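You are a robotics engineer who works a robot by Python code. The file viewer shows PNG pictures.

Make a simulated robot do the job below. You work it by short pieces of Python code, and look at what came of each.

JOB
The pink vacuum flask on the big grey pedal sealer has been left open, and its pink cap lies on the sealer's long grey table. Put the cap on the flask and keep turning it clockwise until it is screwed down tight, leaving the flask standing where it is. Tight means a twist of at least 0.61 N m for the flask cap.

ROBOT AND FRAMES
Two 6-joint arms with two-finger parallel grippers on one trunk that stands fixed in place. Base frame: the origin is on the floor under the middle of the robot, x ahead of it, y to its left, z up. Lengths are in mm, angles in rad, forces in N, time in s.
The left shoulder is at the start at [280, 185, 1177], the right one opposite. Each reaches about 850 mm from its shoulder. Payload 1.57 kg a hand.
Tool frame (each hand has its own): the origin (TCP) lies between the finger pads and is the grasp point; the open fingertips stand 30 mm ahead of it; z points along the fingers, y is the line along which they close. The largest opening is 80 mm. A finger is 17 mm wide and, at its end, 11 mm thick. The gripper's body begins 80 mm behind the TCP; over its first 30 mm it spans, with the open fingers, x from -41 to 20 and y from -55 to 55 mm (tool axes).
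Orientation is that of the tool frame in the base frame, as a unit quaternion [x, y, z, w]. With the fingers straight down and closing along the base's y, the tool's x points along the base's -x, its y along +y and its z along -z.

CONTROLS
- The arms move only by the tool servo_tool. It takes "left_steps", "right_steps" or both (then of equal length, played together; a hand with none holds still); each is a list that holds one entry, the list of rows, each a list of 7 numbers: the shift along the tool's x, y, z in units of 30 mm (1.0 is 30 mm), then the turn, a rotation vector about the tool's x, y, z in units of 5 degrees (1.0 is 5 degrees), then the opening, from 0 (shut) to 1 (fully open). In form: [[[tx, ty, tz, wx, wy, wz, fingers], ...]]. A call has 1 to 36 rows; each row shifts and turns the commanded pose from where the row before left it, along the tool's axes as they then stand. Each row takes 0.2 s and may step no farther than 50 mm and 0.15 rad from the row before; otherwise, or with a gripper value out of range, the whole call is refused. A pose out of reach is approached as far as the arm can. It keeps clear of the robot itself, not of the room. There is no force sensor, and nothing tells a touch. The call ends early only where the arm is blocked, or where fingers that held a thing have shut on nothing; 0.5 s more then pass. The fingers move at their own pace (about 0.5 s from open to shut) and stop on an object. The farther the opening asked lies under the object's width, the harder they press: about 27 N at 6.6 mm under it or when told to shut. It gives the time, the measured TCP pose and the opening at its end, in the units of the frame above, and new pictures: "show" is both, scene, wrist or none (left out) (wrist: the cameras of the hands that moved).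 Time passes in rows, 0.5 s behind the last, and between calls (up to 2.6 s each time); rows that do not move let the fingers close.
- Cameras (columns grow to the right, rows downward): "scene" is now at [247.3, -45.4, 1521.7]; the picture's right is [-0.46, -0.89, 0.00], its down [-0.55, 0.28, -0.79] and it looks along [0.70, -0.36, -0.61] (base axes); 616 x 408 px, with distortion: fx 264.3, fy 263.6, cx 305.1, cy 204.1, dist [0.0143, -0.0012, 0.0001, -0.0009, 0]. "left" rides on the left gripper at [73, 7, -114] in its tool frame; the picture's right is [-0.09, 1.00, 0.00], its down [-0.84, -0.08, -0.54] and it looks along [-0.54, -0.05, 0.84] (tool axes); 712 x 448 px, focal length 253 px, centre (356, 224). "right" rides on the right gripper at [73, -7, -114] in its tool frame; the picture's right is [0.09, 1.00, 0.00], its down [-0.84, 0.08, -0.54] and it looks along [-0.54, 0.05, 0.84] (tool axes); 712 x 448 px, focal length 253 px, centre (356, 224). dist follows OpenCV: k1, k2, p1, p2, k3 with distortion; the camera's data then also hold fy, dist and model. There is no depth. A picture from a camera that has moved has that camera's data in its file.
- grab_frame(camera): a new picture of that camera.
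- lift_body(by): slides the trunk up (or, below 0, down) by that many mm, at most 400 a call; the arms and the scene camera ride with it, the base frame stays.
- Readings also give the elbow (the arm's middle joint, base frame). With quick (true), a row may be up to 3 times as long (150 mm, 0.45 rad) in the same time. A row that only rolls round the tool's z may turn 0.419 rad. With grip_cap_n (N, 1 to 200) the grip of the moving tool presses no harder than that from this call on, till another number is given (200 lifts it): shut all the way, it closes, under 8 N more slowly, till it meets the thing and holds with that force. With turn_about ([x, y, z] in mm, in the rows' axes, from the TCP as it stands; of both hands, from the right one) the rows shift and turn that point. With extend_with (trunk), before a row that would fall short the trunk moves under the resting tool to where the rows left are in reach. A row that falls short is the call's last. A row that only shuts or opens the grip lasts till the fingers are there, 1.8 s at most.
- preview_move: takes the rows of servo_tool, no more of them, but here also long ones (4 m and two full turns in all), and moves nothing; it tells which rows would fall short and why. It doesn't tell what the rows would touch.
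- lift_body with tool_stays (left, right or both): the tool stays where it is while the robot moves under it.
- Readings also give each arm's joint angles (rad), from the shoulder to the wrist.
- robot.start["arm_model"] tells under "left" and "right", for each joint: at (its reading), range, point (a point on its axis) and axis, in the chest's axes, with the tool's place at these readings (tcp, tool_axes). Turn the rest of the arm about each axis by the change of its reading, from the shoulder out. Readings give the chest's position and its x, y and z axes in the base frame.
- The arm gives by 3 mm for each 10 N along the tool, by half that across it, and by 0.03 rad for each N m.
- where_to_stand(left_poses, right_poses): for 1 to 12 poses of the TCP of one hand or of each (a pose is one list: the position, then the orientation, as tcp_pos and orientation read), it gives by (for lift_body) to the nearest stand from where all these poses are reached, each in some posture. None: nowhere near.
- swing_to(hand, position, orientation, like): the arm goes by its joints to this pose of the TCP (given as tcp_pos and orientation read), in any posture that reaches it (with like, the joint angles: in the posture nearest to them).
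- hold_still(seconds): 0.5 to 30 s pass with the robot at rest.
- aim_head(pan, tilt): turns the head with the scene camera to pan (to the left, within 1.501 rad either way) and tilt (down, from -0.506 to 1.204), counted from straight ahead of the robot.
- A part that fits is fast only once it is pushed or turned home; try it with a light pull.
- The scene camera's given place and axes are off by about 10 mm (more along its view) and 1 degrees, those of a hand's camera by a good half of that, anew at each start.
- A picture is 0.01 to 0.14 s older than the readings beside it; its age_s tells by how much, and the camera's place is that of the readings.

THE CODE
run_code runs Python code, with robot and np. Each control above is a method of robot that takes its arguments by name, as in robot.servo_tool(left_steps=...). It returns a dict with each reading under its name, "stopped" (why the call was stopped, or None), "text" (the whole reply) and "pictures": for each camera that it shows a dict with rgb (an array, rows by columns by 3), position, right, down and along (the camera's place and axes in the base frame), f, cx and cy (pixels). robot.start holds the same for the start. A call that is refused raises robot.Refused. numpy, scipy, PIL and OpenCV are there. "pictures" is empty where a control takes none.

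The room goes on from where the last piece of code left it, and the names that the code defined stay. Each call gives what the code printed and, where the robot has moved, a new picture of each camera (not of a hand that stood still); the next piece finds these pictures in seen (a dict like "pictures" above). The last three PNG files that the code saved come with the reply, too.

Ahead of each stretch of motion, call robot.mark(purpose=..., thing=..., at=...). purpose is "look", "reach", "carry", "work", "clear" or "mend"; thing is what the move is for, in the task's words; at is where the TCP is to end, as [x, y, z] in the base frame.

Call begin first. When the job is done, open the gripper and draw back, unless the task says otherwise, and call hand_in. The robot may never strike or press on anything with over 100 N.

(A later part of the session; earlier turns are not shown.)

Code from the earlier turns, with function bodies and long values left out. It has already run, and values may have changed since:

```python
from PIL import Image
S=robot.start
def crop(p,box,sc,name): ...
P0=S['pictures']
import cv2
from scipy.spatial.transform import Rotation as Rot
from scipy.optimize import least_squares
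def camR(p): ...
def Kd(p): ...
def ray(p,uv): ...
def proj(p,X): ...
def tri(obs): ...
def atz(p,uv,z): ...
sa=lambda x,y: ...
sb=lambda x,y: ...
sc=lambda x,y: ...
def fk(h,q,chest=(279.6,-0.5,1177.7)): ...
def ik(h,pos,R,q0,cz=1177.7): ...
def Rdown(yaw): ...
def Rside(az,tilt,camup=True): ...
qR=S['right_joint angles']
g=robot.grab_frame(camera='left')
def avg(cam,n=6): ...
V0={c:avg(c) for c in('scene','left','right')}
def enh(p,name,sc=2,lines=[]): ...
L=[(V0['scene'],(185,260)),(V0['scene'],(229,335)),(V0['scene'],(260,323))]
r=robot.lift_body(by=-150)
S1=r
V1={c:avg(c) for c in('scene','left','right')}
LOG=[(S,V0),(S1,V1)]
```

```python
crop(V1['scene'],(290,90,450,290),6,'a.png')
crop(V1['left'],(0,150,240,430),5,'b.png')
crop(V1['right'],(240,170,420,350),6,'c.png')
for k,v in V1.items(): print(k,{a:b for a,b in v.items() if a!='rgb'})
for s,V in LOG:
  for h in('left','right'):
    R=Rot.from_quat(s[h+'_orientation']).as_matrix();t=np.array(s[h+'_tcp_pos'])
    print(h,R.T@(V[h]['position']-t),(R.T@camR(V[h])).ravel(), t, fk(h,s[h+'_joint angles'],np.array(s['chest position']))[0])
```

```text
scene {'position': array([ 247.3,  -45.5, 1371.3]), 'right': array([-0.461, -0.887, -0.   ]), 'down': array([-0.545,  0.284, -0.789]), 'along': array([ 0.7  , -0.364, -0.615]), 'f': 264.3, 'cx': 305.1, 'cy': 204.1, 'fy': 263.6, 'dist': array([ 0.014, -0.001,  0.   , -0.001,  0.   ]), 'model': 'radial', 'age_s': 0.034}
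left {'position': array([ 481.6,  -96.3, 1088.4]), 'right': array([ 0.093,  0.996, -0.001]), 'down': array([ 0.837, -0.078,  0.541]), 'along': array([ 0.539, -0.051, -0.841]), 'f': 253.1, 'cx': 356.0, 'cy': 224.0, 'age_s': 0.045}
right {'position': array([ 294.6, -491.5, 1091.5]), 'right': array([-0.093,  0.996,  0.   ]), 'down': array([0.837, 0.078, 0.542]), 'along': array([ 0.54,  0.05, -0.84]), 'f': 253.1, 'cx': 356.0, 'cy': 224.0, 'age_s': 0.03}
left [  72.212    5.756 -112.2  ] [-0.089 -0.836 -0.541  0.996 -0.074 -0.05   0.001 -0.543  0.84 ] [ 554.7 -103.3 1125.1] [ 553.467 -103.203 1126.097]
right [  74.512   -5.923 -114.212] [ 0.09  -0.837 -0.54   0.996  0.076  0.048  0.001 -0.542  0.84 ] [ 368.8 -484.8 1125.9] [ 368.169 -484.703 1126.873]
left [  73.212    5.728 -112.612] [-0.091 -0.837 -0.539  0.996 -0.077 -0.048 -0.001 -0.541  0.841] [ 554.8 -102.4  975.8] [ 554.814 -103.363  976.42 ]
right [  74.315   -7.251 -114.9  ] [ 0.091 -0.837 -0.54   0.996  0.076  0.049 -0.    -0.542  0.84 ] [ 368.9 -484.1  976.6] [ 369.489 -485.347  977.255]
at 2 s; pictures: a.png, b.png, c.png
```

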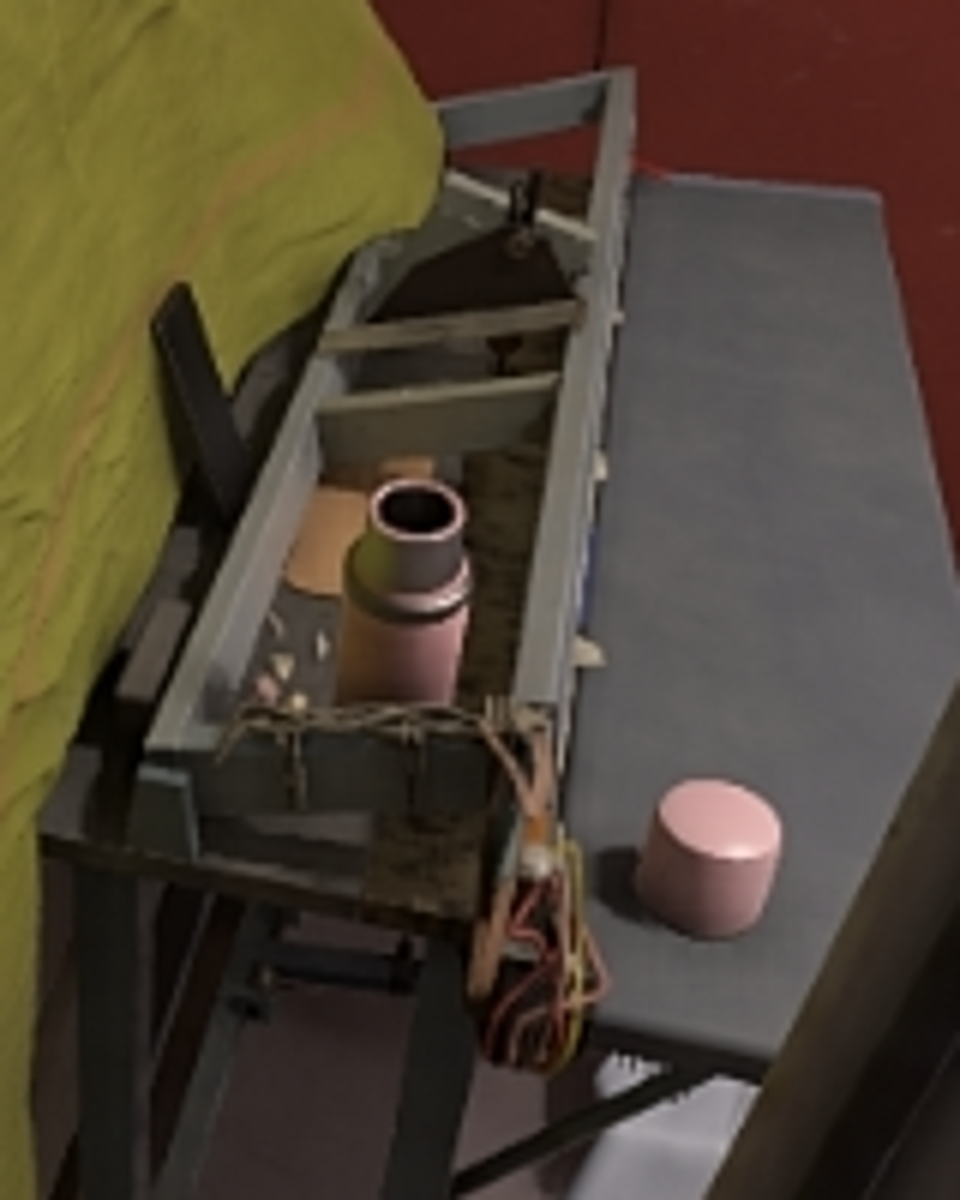

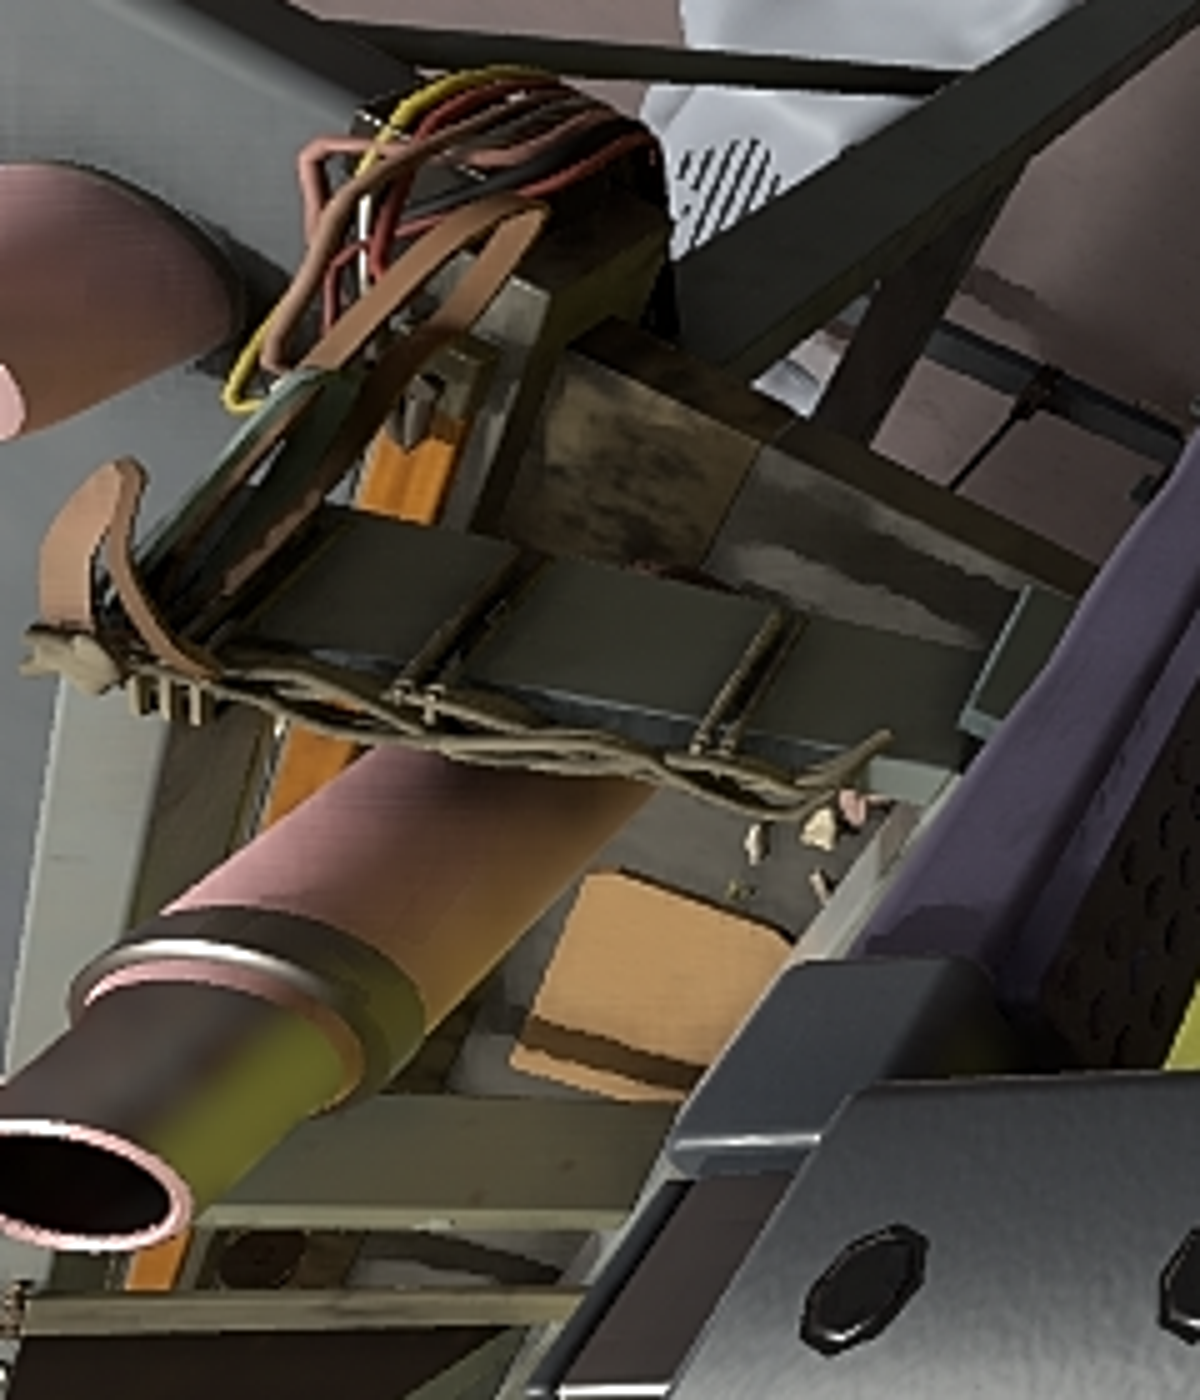

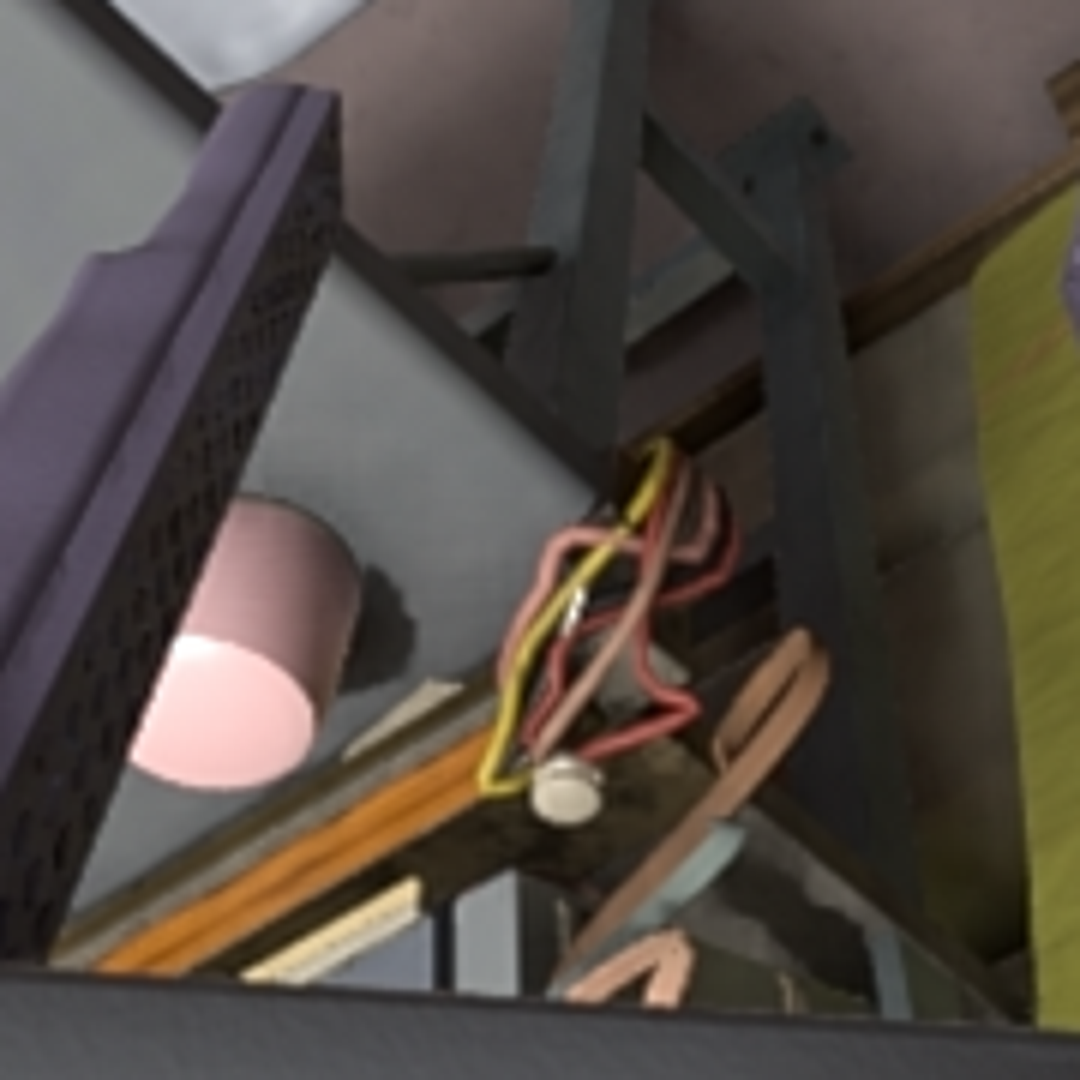

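```python
VS={0:V0,1:V1}
def U(x0,y0,sc): return lambda x,y:(x0+(x+.5)/sc-.5,y0+(y+.5)/sc-.5)
def O(v,c,x0,y0,sc): return lambda x,y:(v,c,U(x0,y0,sc)(x,y))
s0=O(0,'scene',290,120,6);l0=O(0,'left',30,110,5);r0=O(0,'right',240,170,6)
s1=O(1,'scene',290,90,6);l1=O(1,'left',0,150,5);r1=O(1,'right',240,170,6)
S02=O(0,'scene',0,0,2);L02=O(0,'left',0,0,2);R02=O(0,'right',0,0,2)
L11=O(1,'left',0,0,1);R11=O(1,'right',0,0,1)
PT={
'mouth':[s0(386,570),l0(455,872),s1(417,510),l1(62,1185)],
'captop':[s0(658,836),l0(261,329),r0(330,388),s1(719,819),r1(217,713)],
'knob':[s0(489,878),r0(594,462),s1(538,858),r1(566,798)],
'frameL':[s0(143,765),l0(1008,680),r0(882,790),s1(146,748)],
'card':[l0(690,817),r0(325,805),l1(618,872)],
'basec':[s0(48,835),r0(968,742),s1(40,835)],
'bar1R':[s0(522,386),l0(283,1060),s1(558,378),l1(195,1215)],
'chip1':[s0(268,662),l0(861,775),s1(283,665),l1(820,830)],
'chip2':[s0(305,640),l0(805,790),s1(322,645),l1(755,843),r0(462,798)],
'chip3':[s0(254,686),l0(890,750),s1(266,688),l1(852,806)],
'chip4':[s0(283,699),l0(855,720),s1(299,703)],
'yel':[l0(503,375),r0(534,458),l1(230,405),r1(486,788),s0(520,862),s1(570,843)],
'strap':[l0(730,228),r0(782,338),l1(548,208),r1(805,632),s0(437,1003),s1(477,997)],
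'ropeend':[s0(208,778),l0(955,648),s1(217,762),l1(888,735)],
'paper1':[L02(210,143),R02(413,161),L11(70,72),R11(187,84)],
'paper2':[L02(474,258),R02(629,310),L11(221,137),R11(311,165)],
'room1':[L02(1098,232),R02(1158,383),L11(572,123),R11(601,205)],
'cloth':[L02(379,174),R02(571,224),L11(166,90),R11(277,118)],
'tablec':[L02(22,122),R02(541,275),R11(243,161)],
'tablefar':[s0(838,153),R02(101,707),s1(880,193),R11(0,402)],
'framefar':[s0(605,40),s1(634,68),L02(79,830),R02(211,827)],
}
FLOOR={'paper1':1,'paper2':1,'room1':0}
# self points (scene camera sees left fingertips)
SELF=[]
sx=O(0,'scene',180,120,6)
for (x,y),yy in(((298,1032),45.5),((583,910),-45.5)):
    SELF.append((sx(x,y),np.array([554.7,-103+yy,1125.5-30])))
def corr(p,e):
    q=dict(p);R=camR(p);R2=R@Rot.from_rotvec(e[3:]).as_matrix()
    q['position']=np.array(p['position'])+R@e[:3];q['right'],q['down'],q['along']=R2.T;return q
CN=['scene','left','right']
def fproj(p,e,X):
    R=p.setdefault('_R',camR(p)) if '_R' not in p else p['_R']
    c=(np.atleast_2d(X)-(p['position']+R@e[:3]))@(R@Rot.from_rotvec(e[3:]).as_matrix())
    x=c[:,0]/c[:,2];y=c[:,1]/c[:,2]
    if 'dist' in p:
        k1,k2,p1,p2,_=p['dist'];r2=x*x+y*y;g=1+k1*r2+k2*r2*r2
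        x,y=x*g+2*p1*x*y+p2*(r2+2*x*x),y*g+p1*(r2+2*y*y)+2*p2*x*y
    return np.c_[p['f']*x+p['cx'],p.get('fy',p['f'])*y+p['cy']]
def BA(PT,verbose=True):
    names=list(PT);X0=[tri([(VS[v][c],uv) for v,c,uv in PT[n]])[0] for n in names]
    sig=np.r_[[7,7,12,.012,.012,.012],[4,4,5,.008,.008,.008]*2]
    def f(x):
        E={c:x[6*i:6*i+6] for i,c in enumerate(CN)};X=x[18:].reshape(-1,3);res=[x[:18]/sig]
        for n,Xi in zip(names,X):
            for v,c,uv in PT[n]: res.append((fproj(VS[v][c],E[c],Xi)[0]-uv)/.6)
            if n in FLOOR: res.append([(Xi[2]-FLOOR[n])/2])
        for (v,c,uv),Xi in SELF: res.append((fproj(VS[v][c],E[c],Xi)[0]-uv)/1.)
        return np.concatenate(res)
    r=least_squares(f,np.r_[np.zeros(18),np.ravel(X0)],loss='soft_l1',x_scale=np.r_[sig,np.ones(3*len(names))*5])
    E={c:r.x[6*i:6*i+6] for i,c in enumerate(CN)};X=dict(zip(names,r.x[18:].reshape(-1,3)))
    sd=np.sqrt(np.diag(np.linalg.inv(r.jac.T@r.jac)))
    if verbose:
        for i,c in enumerate(CN):print(c,E[c],sd[6*i:6*i+6])
        for i,n in enumerate(names):print(n,X[n].round(1),sd[18+3*i:21+3*i].round(1),[round(float(np.linalg.norm(fproj(VS[v][c],E[c],X[n])[0]-uv)),1) for v,c,uv in PT[n]])
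        print([fproj(VS[v][c],E[c],Xi)[0]-uv for (v,c,uv),Xi in SELF])
    return E,X
E,X=BA(PT)
```

```text
scene [ 3.74   7.091 17.288 -0.015  0.004  0.021] [2.943 3.192 4.847 0.005 0.005 0.005]
left [4.348 2.556 4.279 0.005 0.008 0.006] [2.32  1.994 4.301 0.004 0.005 0.005]
right [-2.405  3.022 -0.643  0.005  0.005  0.002] [3.101 2.958 4.012 0.004 0.004 0.005]
mouth [ 745.3 -487.4  947.1] [4.1 3.8 3.8] [0.1, 0.9, 0.1, 0.5]
captop [ 612.5 -591.5  805.7] [4.1 3.9 4. ] [0.5, 0.5, 0.8, 0.4, 0.6]
knob [ 637.  -497.   805.3] [4.3 3.5 4.6] [1.0, 0.7, 0.2, 1.1]
frameL [ 778.9 -370.3  822.6] [4.9 3.6 4.7] [3.0, 1.1, 0.2, 3.0]
card [ 898.6 -615.2  749. ] [5.3 5.  4.1] [0.3, 0.3, 0.1]
basec [ 819.2 -316.3  753.2] [5.2 3.4 5.4] [0.4, 1.0, 0.4]
bar1R [ 985.5 -809.4  821. ] [41.7 42.3 31.4] [1.3, 7.6, 0.6, 9.2]
chip1 [ 876.3 -512.6  754.1] [6.  5.5 5.4] [0.2, 0.3, 0.2, 0.3]
chip2 [ 887.2 -549.5  748.8] [5.  4.6 4.1] [0.1, 0.3, 0.2, 0.2, 0.0]
chip3 [ 860.2 -489.6  756.7] [5.8 5.2 5.3] [0.1, 0.3, 0.1, 0.1]
chip4 [ 845.9 -504.2  749.7] [8.5 7.7 9.5] [0.1, 0.1, 0.1]
yel [ 637.1 -518.9  803.5] [3.8 3.6 3.7] [0.8, 0.2, 1.2, 1.1, 0.7, 0.3]
strap [ 600.5 -432.7  773.4] [3.5 3.1 3.8] [0.3, 1.6, 0.2, 0.2, 1.2, 1.2]
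ropeend [ 765.  -393.6  813.8] [5.  4.  4.9] [0.1, 0.5, 0.2, 0.3]
paper1 [  420.3 -1117.3     2.3] [7.2 7.6 2.6] [1.4, 0.7, 1.4, 1.3]
paper2 [ 696.6 -657.1    1.9] [5.8 6.2 2.3] [0.3, 0.3, 1.9, 1.3]
room1 [775.4 775.   -0.9] [7.3 9.3 2.3] [0.5, 1.3, 0.8, 1.2]
cloth [ 506.8 -778.4   39.8] [5.8 6.7 7.9] [1.1, 0.3, 0.4, 0.2]
tablec [ 431.6 -642.5  742.5] [4.  4.5 4.3] [2.5, 0.3, 2.1]
tablefar [ 1236.8 -1461.1   740.2] [12.9 13.2  7.8] [0.1, 0.4, 0.1, 0.4]
framefar [ 1401.1 -1264.2   848.2] [12.7 12.1  7. ] [0.3, 0.2, 0.2, 0.3]
[array([-0.191, -0.154]), array([-0.039, -0.545])]
at 2 s; pictures: none, as the robot has not moved
```

```python
PT.pop('bar1R');PT['frameL']=[l0(1008,680),r0(882,790)]
PT['knot']=[l0(440,528),l1(65,662),r0(575,655),s1(530,715),s0(487,752)]
PT['loop']=[l0(490,380),l1(125,462),r0(680,535),r1(678,935)]
PT['tie1']=[l0(650,578),l1(425,700),s1(415,725),s0(380,760),r0(678,700)]
PT['tie2']=[l0(840,642),l1(715,750),s1(293,735),s0(275,765)]
E,X=BA(PT)
def C(v,c): return corr({k:w for k,w in VS[v][c].items() if k!='_R'},E[c])
def circ(c,r,n=90):
    a=np.linspace(0,2*np.pi,n);return np.array(c)+np.c_[r*np.cos(a),r*np.sin(a),0*a]
def over(p,box,sc,curves,name=None):
    im=np.array(Image.fromarray(np.array(p['rgb']).astype(np.uint8)).crop(box).resize(((box[2]-box[0])*sc,(box[3]-box[1])*sc),Image.BICUBIC))
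    for cu in curves:
        u=(proj(p,cu)-box[:2]+.5)*sc-.5
        for a in u:
            if abs(a).max()<5000: cv2.circle(im,(int(round(a[0])),int(round(a[1]))),1,(0,255,255),-1)
    if name:Image.fromarray(im).save(name)
    return im
m=X['mouth'];c=X['captop']
cur=[circ(m,23),circ(m-[0,0,42],23),circ(m-[0,0,48],32),circ(m-[0,0,58],32),circ([m[0],m[1],750],31),circ(c,29),circ([c[0],c[1],744],31)]
over(C(1,'scene'),(330,150,430,260),10,cur,'a.png');over(C(0,'left'),(50,140,210,310),7,cur,'b.png');over(C(1,'left'),(0,170,160,410),5,cur,'c.png')
```

```text
scene [ 3.245  5.892 15.987 -0.017  0.006  0.021] [2.846 3.074 4.78  0.005 0.005 0.005]
left [2.638 3.507 5.191 0.009 0.007 0.005] [2.14  1.943 4.442 0.004 0.004 0.005]
right [-4.14   2.612 -0.38   0.008  0.004  0.002] [3.085 2.77  4.066 0.004 0.004 0.005]
mouth [ 745.4 -489.   946.2] [4.1 3.5 3.8] [0.3, 0.6, 0.1, 0.3]
captop [ 611.5 -593.6  805. ] [4.2 3.7 3.9] [0.1, 0.2, 1.0, 0.4, 0.4]
knob [ 637.2 -499.4  802.7] [4.4 3.3 4.7] [1.1, 0.8, 0.1, 1.2]
frameL [ 776.6 -373.7  822.1] [4.2 3.3 4.1] [0.0, 0.0]
card [ 898.3 -617.9  747. ] [5.3 4.7 4.1] [0.2, 0.5, 0.1]
basec [ 820.9 -318.   749.4] [5.2 3.2 5.2] [0.5, 0.8, 0.3]
chip1 [ 874.4 -513.2  753.8] [6.  5.3 5.4] [0.3, 0.1, 0.3, 0.2]
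chip2 [ 886.8 -551.9  746.8] [5.1 4.3 4.1] [0.2, 0.1, 0.2, 0.1, 0.3]
chip3 [ 858.2 -490.1  756.7] [5.8 5.  5.3] [0.0, 0.0, 0.2, 0.1]
chip4 [ 841.4 -502.5  752.8] [8.3 7.5 9.4] [0.1, 0.1, 0.1]
yel [ 636.5 -521.2  802.4] [3.9 3.4 3.8] [0.5, 0.4, 0.6, 1.0, 1.1, 0.5]
strap [ 599.9 -435.1  772.5] [3.6 3.  3.8] [0.1, 2.0, 0.3, 0.1, 0.7, 0.8]
ropeend [ 763.2 -394.   814.3] [4.9 4.  4.9] [0.2, 0.4, 0.2, 0.2]
paper1 [  416.5 -1120.7     2.5] [7.2 7.4 2.8] [1.4, 0.8, 1.5, 1.5]
paper2 [ 692.5 -660.     2. ] [5.8 5.8 2.3] [0.2, 0.3, 1.8, 1.3]
room1 [770.7 769.7  -0.9] [6.9 9.  2.3] [0.6, 1.3, 0.9, 1.5]
cloth [ 503.2 -780.8   41.4] [5.8 6.4 7.7] [1.0, 0.3, 0.4, 0.2]
tablec [ 429.9 -644.4  743. ] [4.1 4.3 4.4] [3.0, 0.3, 2.1]
tablefar [ 1234.1 -1462.9   738.6] [13.2 13.3  7.7] [0.1, 0.5, 0.0, 0.4]
framefar [ 1403.4 -1270.    844. ] [12.7 11.8  6.8] [0.4, 0.4, 0.3, 0.4]
knot [ 660.3 -500.6  875.1] [3.9 3.3 3.7] [0.9, 0.7, 0.2, 0.4, 0.4]
loop [ 618.3 -469.3  859.6] [3.7 3.  3.7] [0.1, 0.7, 0.1, 0.7]
tie1 [ 699.3 -463.3  852.9] [3.9 3.3 3.7] [0.4, 0.2, 1.2, 0.1, 0.5]
tie2 [ 743.4 -423.9  834.1] [4.6 4.2 4.6] [0.5, 0.2, 0.5, 1.3]
[array([-0.041, -0.233]), array([-0.067, -0.632])]
at 2 s; pictures: a.png, b.png, c.png
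```

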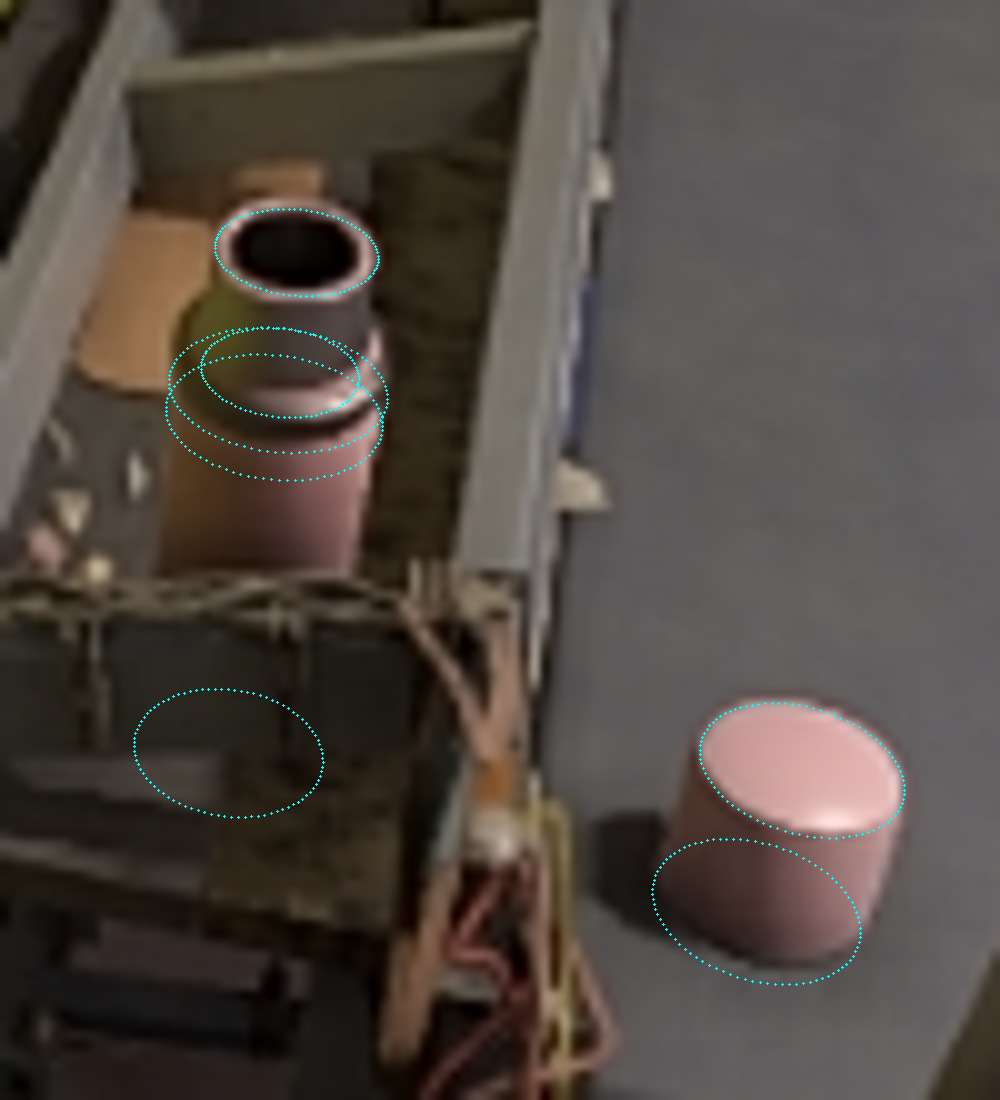

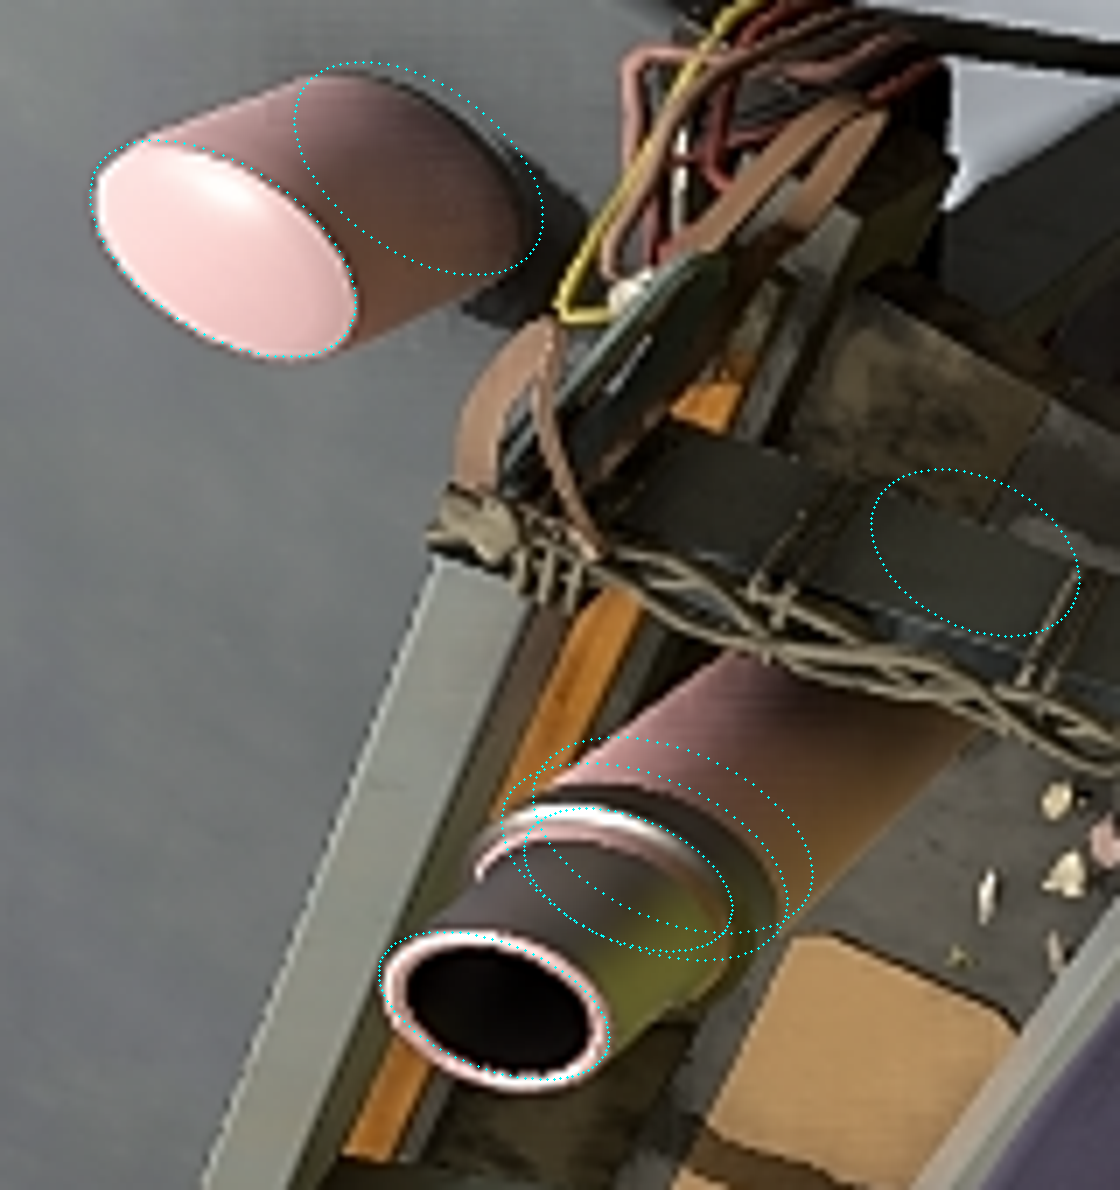

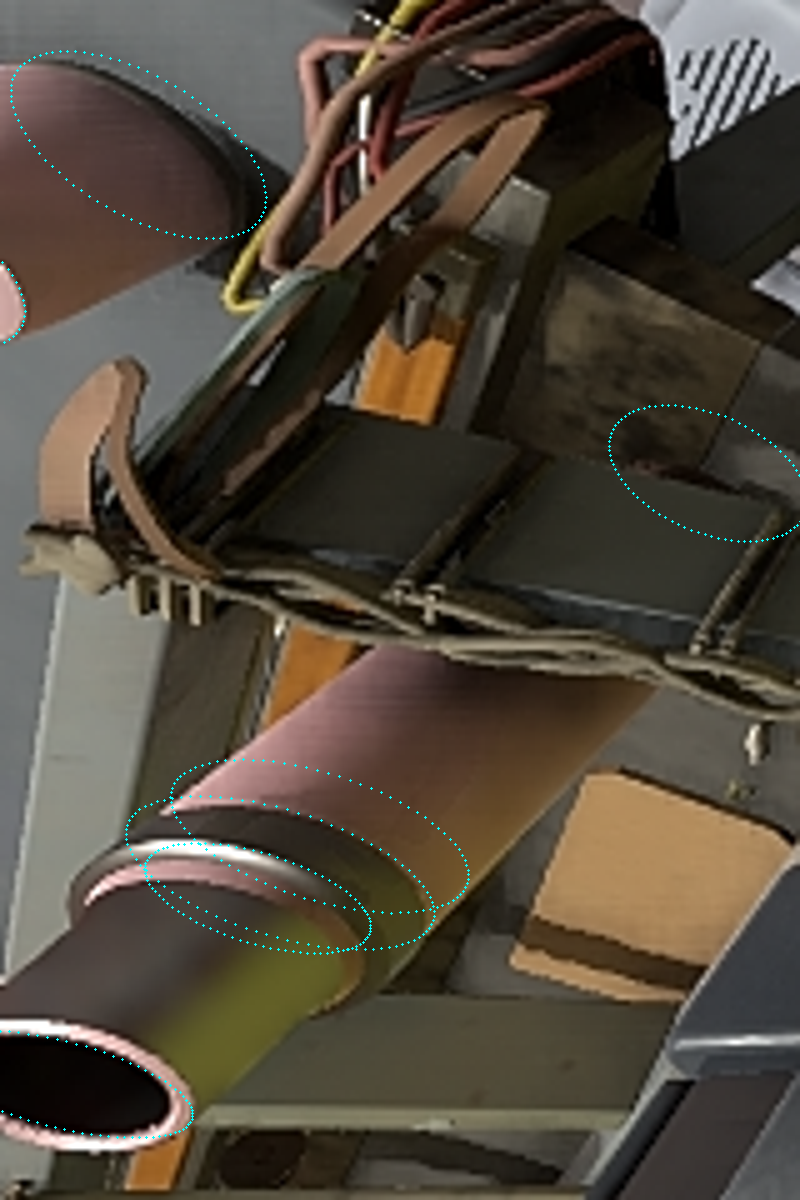

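```python
def pose(s,h): return np.array(s[h+'_tcp_pos'],float),Rot.from_quat(s[h+'_orientation']).as_matrix()
def rows_from(p0,R0,poses):
    rows=[]
    for p,R,g in poses:
        rows.append([*map(float,R0.T@(p-p0)/30),*map(float,Rot.from_matrix(R0.T@R).as_rotvec()/np.radians(5)),float(g)]);p0,R0=p,R
    return rows
def line(p0,R0,p1,R1,n,g,ease=True):
    w=Rot.from_matrix(R0.T@R1).as_rotvec();out=[]
    for i in range(1,n+1):
        s=i/n
        if ease: s=.5*s+.5*(3*s*s-2*s**3)
        out.append((p0+(np.array(p1)-p0)*s,R0@Rot.from_rotvec(w*s).as_matrix(),g))
    return out
CH=np.array([280,-.5,1027.2])
RL=Rside(-55.4,10);FL=np.array([745.4,-489,888.])
pre=FL-RL[:,2]*100
q1,e=ik('left',pre,RL,[-.96,1.2,0,1,0,-.4,0],CH[2]);print(pre,q1,e)
q0=np.array(S1['left_joint angles'])
for s in np.linspace(0,1,9):
    p,R,pts=fk('left',q0+(q1-q0)*s,CH);print(p.round(),(p+R@[73,7,-114]).round(),pts[5].round(),pts[3].round())
print(ik('left',FL,RL,q1,CH[2]))
p0,R0=pose(S1,'right')
pr=line(p0,R0,np.array([611.5,-593.6,875]),Rdown(47.5),10,1)
rows=rows_from(p0,R0,pr)
print(robot.preview_move(right_steps=[rows])['text'])
print(ik('right',np.array([611.5,-593.6,790]),Rdown(47.5),qR,CH[2]),ik('right',np.array([745,-489,1015]),Rdown(130),qR,CH[2]))
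# right rail inner edge
for uv in [(465,560),(490,300),(515,100)]:
    for z in (860,865,870): print(z,atz(C(1,'scene'),U(330,150,10)(*uv),z).round(),end=' ')
    print()
for uv in [(525,610),(420,880),(300,1180)]:
    for z in (860,865,870): print(z,atz(C(0,'left'),U(50,140,7)(*uv),z).round(),end=' ')
    print()
```

```text
[ 689.478 -407.937  905.365] [-1.005  1.044  0.     1.467  0.143 -0.76   3.002] 23.555382378623637
[ 554. -103.  977.] [ 481.  -96. 1091.] [ 554. -103. 1202.] [ 372.   88. 1330.]
[ 585. -156.  955.] [ 501. -153. 1061.] [ 561. -125. 1176.] [ 388.   66. 1316.]
[ 613. -208.  937.] [ 523. -208. 1039.] [ 566. -147. 1149.] [ 402.   44. 1300.]
[ 637. -256.  924.] [ 546. -258. 1025.] [ 568. -167. 1119.] [ 414.   22. 1282.]
[ 656. -300.  915.] [ 567. -298. 1017.] [ 569. -185. 1088.] [ 423.    1. 1262.]
[ 671. -339.  909.] [ 586. -328. 1014.] [ 567. -202. 1055.] [ 431.  -19. 1239.]
[ 681. -371.  907.] [ 601. -344. 1012.] [ 563. -217. 1020.] [ 437.  -38. 1215.]
[ 686. -396.  906.] [ 611. -349. 1008.] [ 557. -230.  984.] [ 440.  -55. 1189.]
[ 686. -414.  907.] [ 616. -343.  999.] [ 549. -240.  948.] [ 442.  -70. 1162.]
(array([-0.983,  1.416,  0.   ,  0.678,  0.142, -0.346,  3.002]), np.float64(10.966786034155032))
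every row is in reach
(array([ 0.888,  0.956,  0.   ,  1.366,  0.   ,  0.82 , -1.717]), np.float64(3.529100175496818e-13)) (array([ 0.578,  0.81 ,  0.   ,  0.841,  0.   ,  1.49 , -2.847]), np.float64(4.869948296160352e-12))
860 [ 689. -520.  860.] 865 [ 684. -515.  865.] 870 [ 680. -511.  870.] 
860 [ 792. -618.  860.] 865 [ 787. -613.  865.] 870 [ 781. -607.  870.] 
860 [ 892. -716.  860.] 865 [ 886. -710.  865.] 870 [ 879. -703.  870.] 
860 [ 692. -519.  860.] 865 [ 689. -513.  865.] 870 [ 686. -507.  870.] 
860 [ 774. -599.  860.] 865 [ 770. -592.  865.] 870 [ 766. -585.  870.] 
860 [ 887. -711.  860.] 865 [ 882. -703.  865.] 870 [ 877. -695.  870.]
at 2 s; pictures: scene
```

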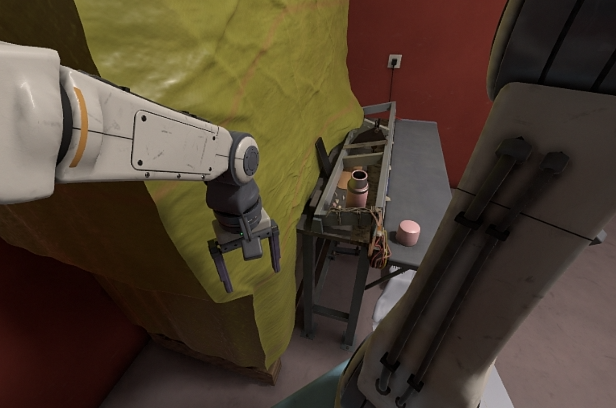

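```python
RL=Rside(-55.4,10,False)
q1,e=ik('left',pre,RL,[-.96,1.2,0,1,0,-.4,0],CH[2]);print(pre,q1,e)
for s in np.linspace(0,1,9):
    p,R,pts=fk('left',q0+(q1-q0)*s,CH);print(p.round(),(p+R@[0,0,30]).round(),(p+R@[73,7,-114]).round(),pts[5].round(),pts[3].round())
print(ik('left',FL,RL,q1,CH[2]))
print(robot.where_to_stand(left_poses=[[*FL,*Rot.from_matrix(RL).as_quat()],[*pre,*Rot.from_matrix(RL).as_quat()]],right_poses=[[611.5,-593.6,790,*Rot.from_matrix(Rdown(47.5)).as_quat()],[745,-489,1015,*Rot.from_matrix(Rdown(130)).as_quat()]])['text'])
print('tarp corner',tri([(C(0,'scene'),(229,335)),(C(1,'scene'),(214,303)),(C(0,'right'),(562,264)),(C(1,'right'),(622,327))]))
print('notch',tri([(C(0,'scene'),(260,323)),(C(1,'scene'),(253,293)),(C(0,'left'),(357,168)),(C(1,'left'),(355,204))]))
```

```text
[ 689.478 -407.937  905.365] [-0.965  1.044  0.     1.483 -0.003 -0.781  0.002] 2.134250372944512e-13
[ 554. -103.  977.] [ 554. -104.  947.] [ 481.  -96. 1091.] [ 554. -103. 1202.] [ 372.   88. 1330.]
[ 589. -153.  954.] [ 592. -157.  925.] [ 504. -123. 1056.] [ 562. -124. 1176.] [ 388.   66. 1316.]
[ 620. -201.  936.] [ 627. -209.  908.] [ 527. -151. 1021.] [ 569. -143. 1148.] [ 403.   45. 1300.]
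[ 646. -248.  923.] [ 656. -259.  897.] [ 549. -179.  988.] [ 573. -162. 1118.] [ 416.   24. 1282.]
[ 667. -291.  913.] [ 679. -306.  890.] [ 570. -206.  956.] [ 575. -178. 1086.] [ 427.    4. 1262.]
[ 682. -329.  908.] [ 696. -347.  888.] [ 588. -233.  926.] [ 576. -193. 1052.] [ 436.  -15. 1239.]
[ 691. -362.  905.] [ 706. -383.  890.] [ 603. -259.  899.] [ 574. -206. 1017.] [ 443.  -33. 1215.]
[ 693. -389.  904.] [ 710. -412.  894.] [ 616. -282.  874.] [ 570. -217.  981.] [ 449.  -49. 1189.]
[ 690. -408.  905.] [ 707. -432.  900.] [ 625. -301.  853.] [ 564. -226.  944.] [ 452.  -64. 1162.]
(array([-0.965,  1.401,  0.   ,  0.715, -0.005, -0.37 ,  0.004]), np.float64(1.437209050949294e-13))
by: None
tarp corner (array([620.1, -23.8, 835.2]), [array([-0.5,  1.4]), array([0.9, 0.8]), array([-1.4,  2. ]), array([1.2, 0.4])])
notch (array([ 661.9, -109.9,  751. ]), [array([-0.8, -0.5]), array([-1. ,  0.4]), array([-2. , -0.5]), array([-0.3, -0.7])])
at 2 s; pictures: scene
```

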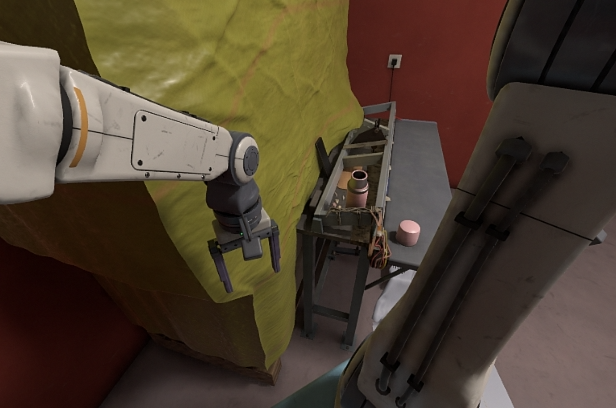

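```python
def PQ(p,R): return [*map(float,p),*map(float,Rot.from_matrix(R).as_quat())]
print('FL',robot.where_to_stand(left_poses=[PQ(FL,RL)])['text'])
print('pre',robot.where_to_stand(left_poses=[PQ(pre,RL)])['text'])
print('cap',robot.where_to_stand(right_poses=[PQ([611.5,-593.6,790],Rdown(47.5))])['text'])
print('over',robot.where_to_stand(right_poses=[PQ([745,-489,1015],Rdown(130))])['text'])
pl,Rl=pose(S1,'left')
path=[(*fk('left',q0+(q1-q0)*s,CH)[:2],1) for s in np.linspace(0,1,17)[1:]]+line(pre,RL,FL,RL,5,1,False)
print(robot.preview_move(left_steps=[rows_from(pl,Rl,path)])['text'])
```

```text
FL by: None
pre by: -100.0
cap by: 0.0
over by: 200.0
every row is in reach
at 2 s; pictures: scene
```

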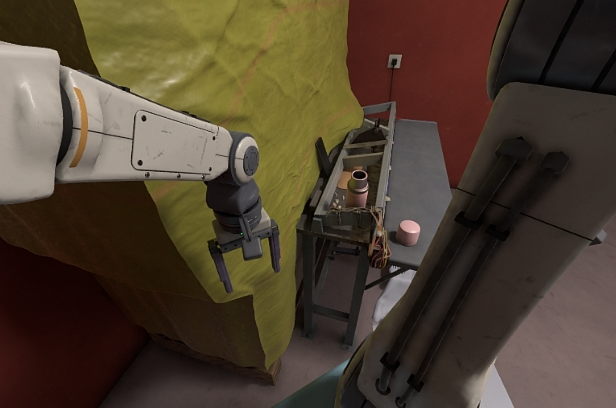

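```python
pc=np.array([611.5,-593.6,790.])
full=pr+[(pc,Rdown(47.5),1),(pc+[0,0,150],Rdown(70),1),(np.array([745,-489,1015.]),Rdown(130),1),(np.array([745,-489,955.]),Rdown(130),1)]+[(np.array([745,-489,955.]),Rdown(130-a),1) for a in (80,160,240,320)]
t=robot.preview_move(right_steps=[rows_from(p0,R0,full)])['text'];print(t)
def snap(r,cams=('scene','left','right'),n=4):
    V={c:avg(c,n) for c in cams};k=len(LOG);LOG.append((r,V));VS[k]=V;print('view',k);return V
if 'every row' in t:
    robot.mark(purpose="reach",thing="pink vacuum flask",at=[745,-489,888])
    r=robot.swing_to(hand='left',position=[*map(float,pre)],orientation=[*map(float,Rot.from_matrix(RL).as_quat())],like=[*map(float,q1)])
    print(r['text']);snap(r)
```

```text
every row is in reach
time_s: 5.2
left_tcp_pos: [690.0, -407.4, 905.8]
left_orientation: [0.356, 0.678, -0.301, 0.568]
left_gripper_width: 79.9
left_joint angles: [-0.963, 1.04, 0.0, 1.484, -0.009, -0.778, 0.009]
left_elbow: [453.9, -66.0, 1159.6]
right_tcp_pos: [369.2, -483.7, 976.6]
right_orientation: [-0.001, 1.0, 0.001, 0.0]
right_gripper_width: 80.1
right_joint angles: [1.283, 0.079, 0.0, 2.154, 0.0, 0.909, -1.283]
right_elbow: [297.4, -242.9, 1354.0]
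trunk travel left (down, up): [-622.0, 368.0]
chest position: [280.6, -0.4, 1027.1]
chest axes: [[1.0, 0.0, 0.0], [0.0, 1.0, 0.0001], [0.0, -0.0001, 1.0]]
head pan, tilt: [-0.48, 0.661]
view 2
at 5 s; pictures: scene, left
```

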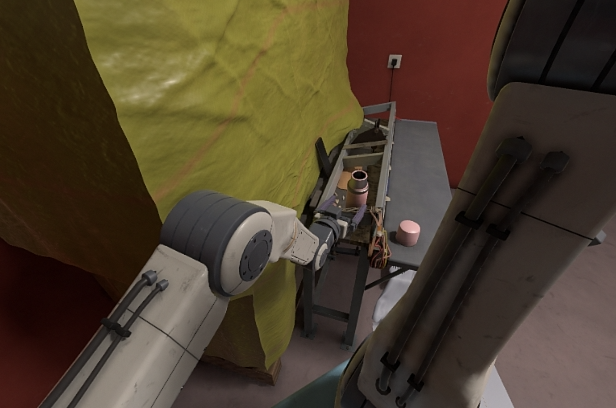

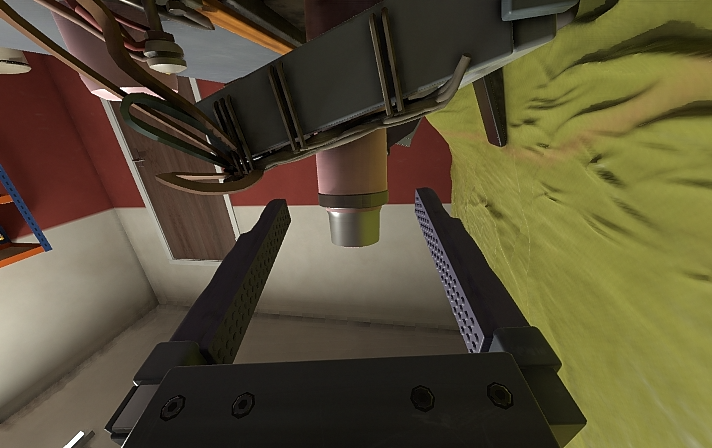

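```python
p0,R0=pose(r,'right')
pr=line(p0,R0,np.array([611.5,-593.6,875]),Rdown(47.5),10,1)
robot.mark(purpose="reach",thing="pink cap",at=[611,-594,790])
r=robot.servo_tool(right_steps=[rows_from(p0,R0,pr)]);print(r['text']);snap(r)
m=X['mouth'];c=X['captop']
cur=[circ(m,23),circ(m-[0,0,33],23),circ(m-[0,0,37],32),circ(m-[0,0,46],32),circ([m[0],m[1],755],31),circ(c,29),circ([c[0],c[1],749],31)]
over(C(3,'left'),(260,90,450,270),6,cur,'a.png');over(C(3,'right'),(260,90,450,270),6,cur,'b.png');
```

```text
time_s: 7.6
left_tcp_pos: [690.1, -407.3, 905.7]
left_orientation: [0.355, 0.679, -0.3, 0.568]
left_gripper_width: 79.9
left_joint angles: [-0.963, 1.04, 0.0, 1.485, -0.009, -0.777, 0.009]
left_elbow: [453.9, -66.0, 1159.6]
right_tcp_pos: [611.0, -595.4, 872.1]
right_orientation: [-0.402, 0.916, 0.001, 0.0]
right_gripper_width: 80.1
right_joint angles: [0.894, 0.817, 0.0, 1.326, 0.002, 1.0, -1.723]
right_elbow: [443.9, -391.0, 1226.2]
right joints allow a turn about the tool's z of: [4.712, -1.222]
trunk travel left (down, up): [-622.0, 368.0]
chest position: [280.6, -0.4, 1027.1]
chest axes: [[1.0, 0.0, 0.0], [0.0, 1.0, 0.0001], [0.0, -0.0001, 1.0]]
head pan, tilt: [-0.48, 0.661]
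view 3
at 8 s; pictures: scene, right, a.png, b.png
```

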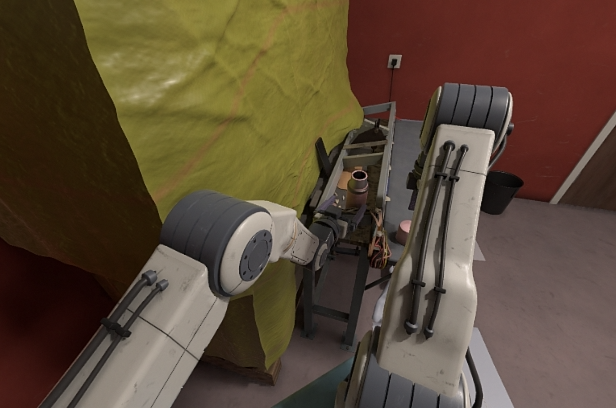

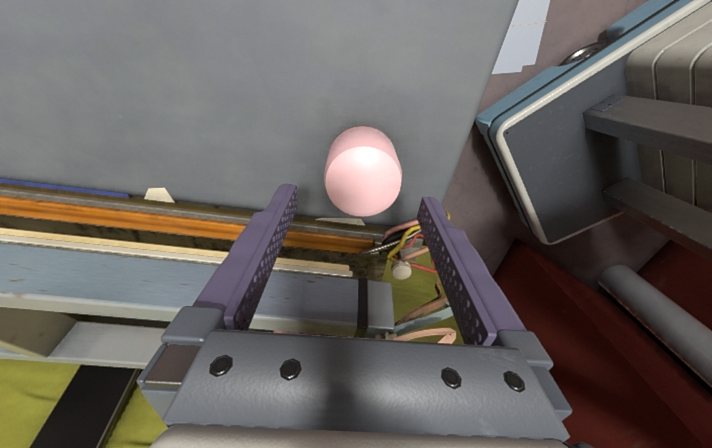

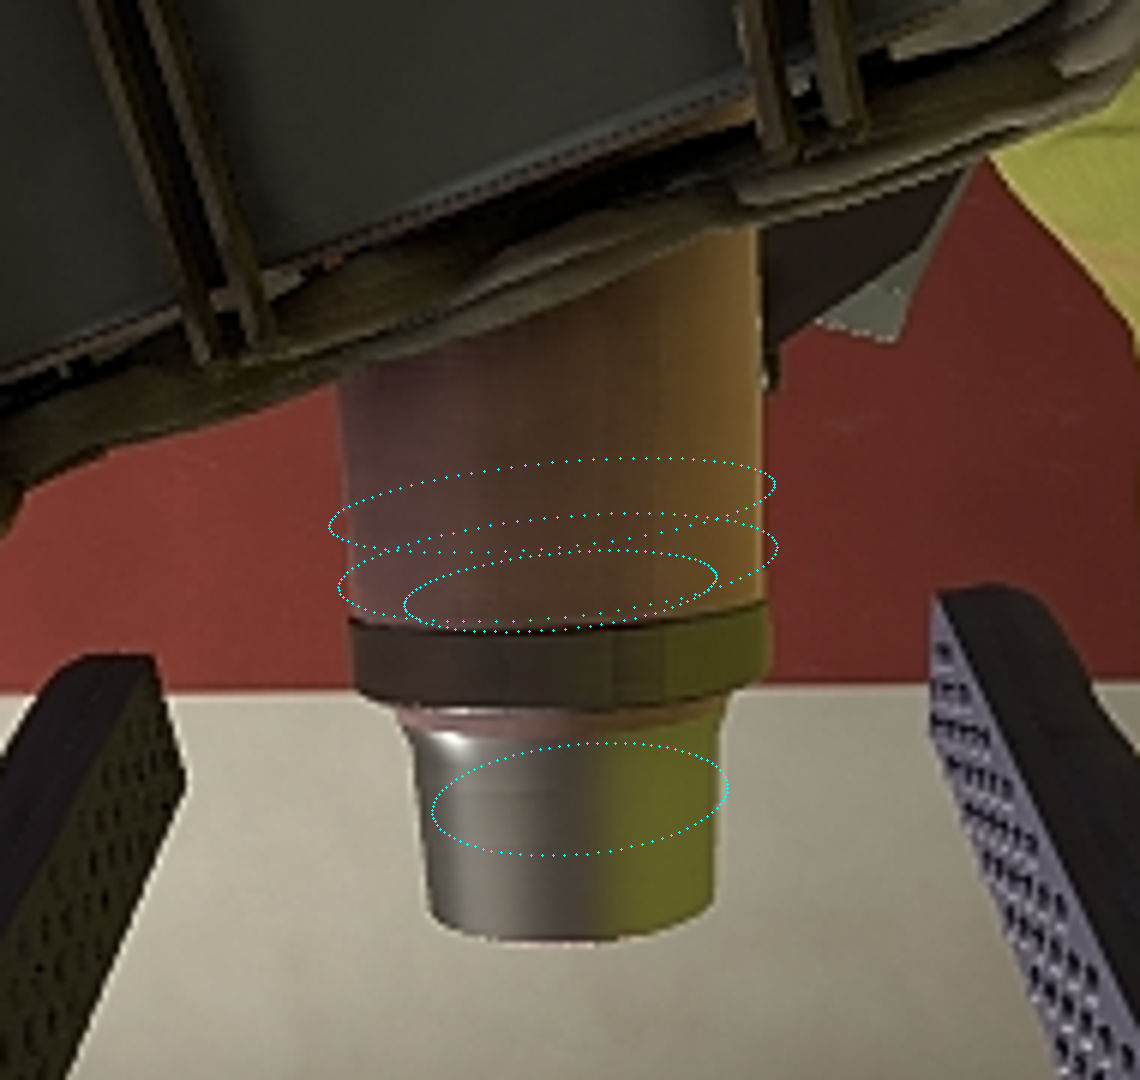

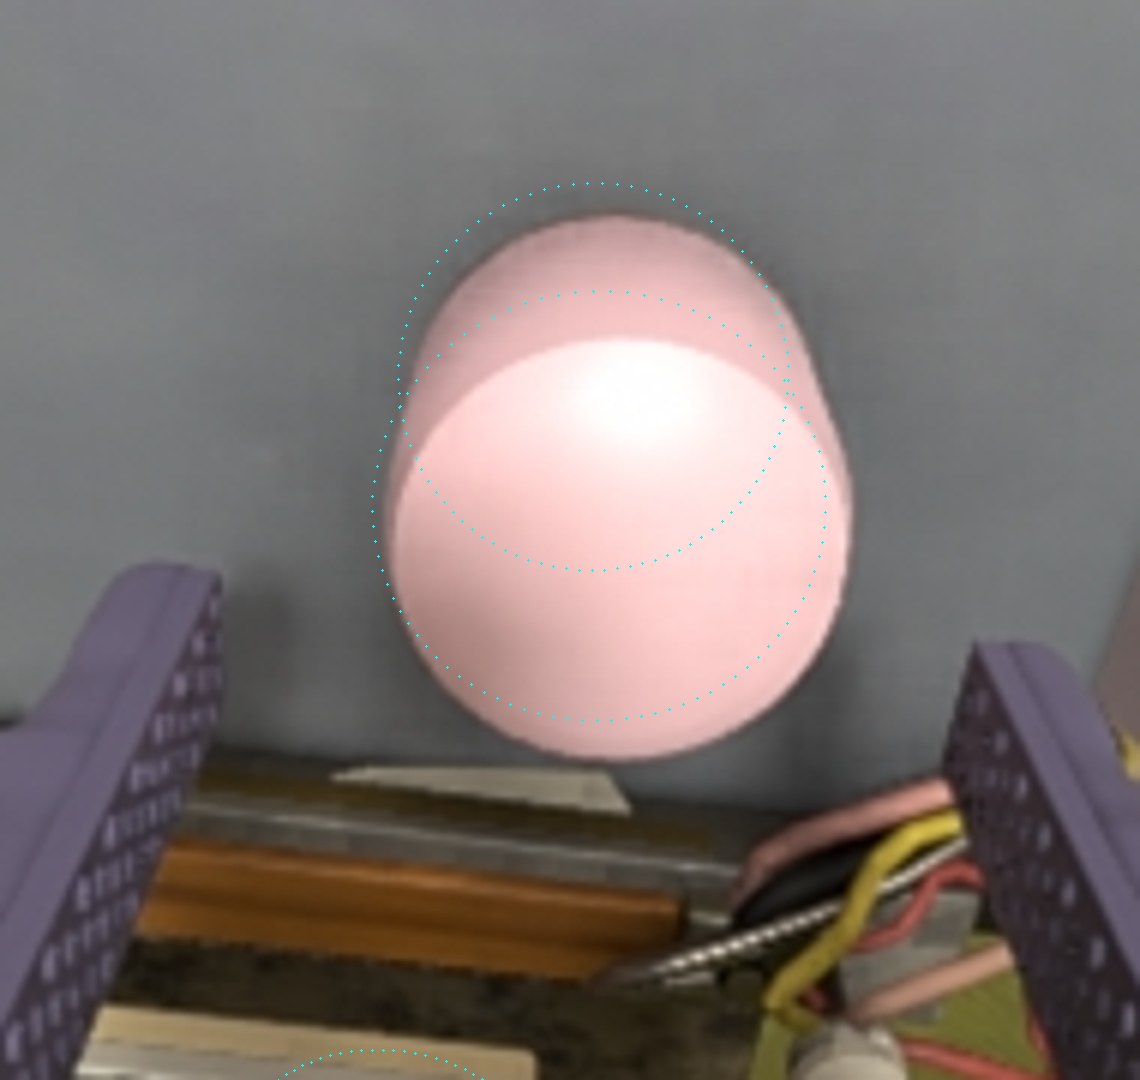

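```python
def bright(p,g=0.7):
    q=dict(p);q['rgb']=255*(np.clip(p['rgb'],0,255)/255)**g;return q
crop(bright(VS[3]['left']),(40,0,320,220),5,'a.png');crop(bright(VS[3]['left']),(300,0,600,220),5,'b.png');crop(VS[3]['right'],(330,190,480,350),7,'c.png')
for s,V in LOG:
  for h in('left','right'):
    R=Rot.from_quat(s[h+'_orientation']).as_matrix();t=np.array(s[h+'_tcp_pos'])
    pf,Rf,_=fk(h,s[h+'_joint angles'],np.array(s['chest position']))
    print(h,R.T@(V[h]['position']-t),Rot.from_matrix(R.T@camR(V[h])).as_rotvec(), pf-t, Rot.from_matrix(Rf@R.T).as_rotvec())
print(r['right_orientation'],r['right_joint angles'],VS[3]['right']['right'].tolist())
```

```text
left [  72.212    5.756 -112.2  ] [-0.433 -0.476  1.61 ] [-1.233  0.097  0.997] [0.    0.    0.002]
right [  74.512   -5.923 -114.212] [-0.462 -0.424  1.437] [-0.631  0.097  0.973] [-0.001  0.    -0.002]
left [  73.212    5.728 -112.612] [-0.434 -0.473  1.612] [ 0.014 -0.963  0.62 ] [ 0.001 -0.001  0.002]
right [  74.315   -7.251 -114.9  ] [-0.463 -0.423  1.436] [ 0.589 -1.247  0.655] [-0.002 -0.001 -0.002]
left [  73.029    6.594 -113.411] [-0.433 -0.473  1.614] [ 0.79  -0.295  0.977] [0.001 0.001 0.001]
right [  73.715   -7.223 -114.715] [-0.463 -0.423  1.437] [ 0.174 -1.597 -0.701] [-0.002  0.    -0.002]
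left [  73.09     6.987 -113.453] [-0.431 -0.476  1.613] [ 0.523 -0.151  0.436] [ 0.002  0.001 -0.002]
right [  73.89    -5.477 -115.17 ] [-0.464 -0.423  1.433] [ 0.402 -1.079  1.256] [ 0.    -0.001  0.001]
[-0.402, 0.916, 0.001, 0.0] [0.894, 0.817, 0.0, 1.326, 0.002, 1.0, -1.723] [-0.7959, 0.6054, 0.0011]
at 8 s; pictures: a.png, b.png, c.png
```

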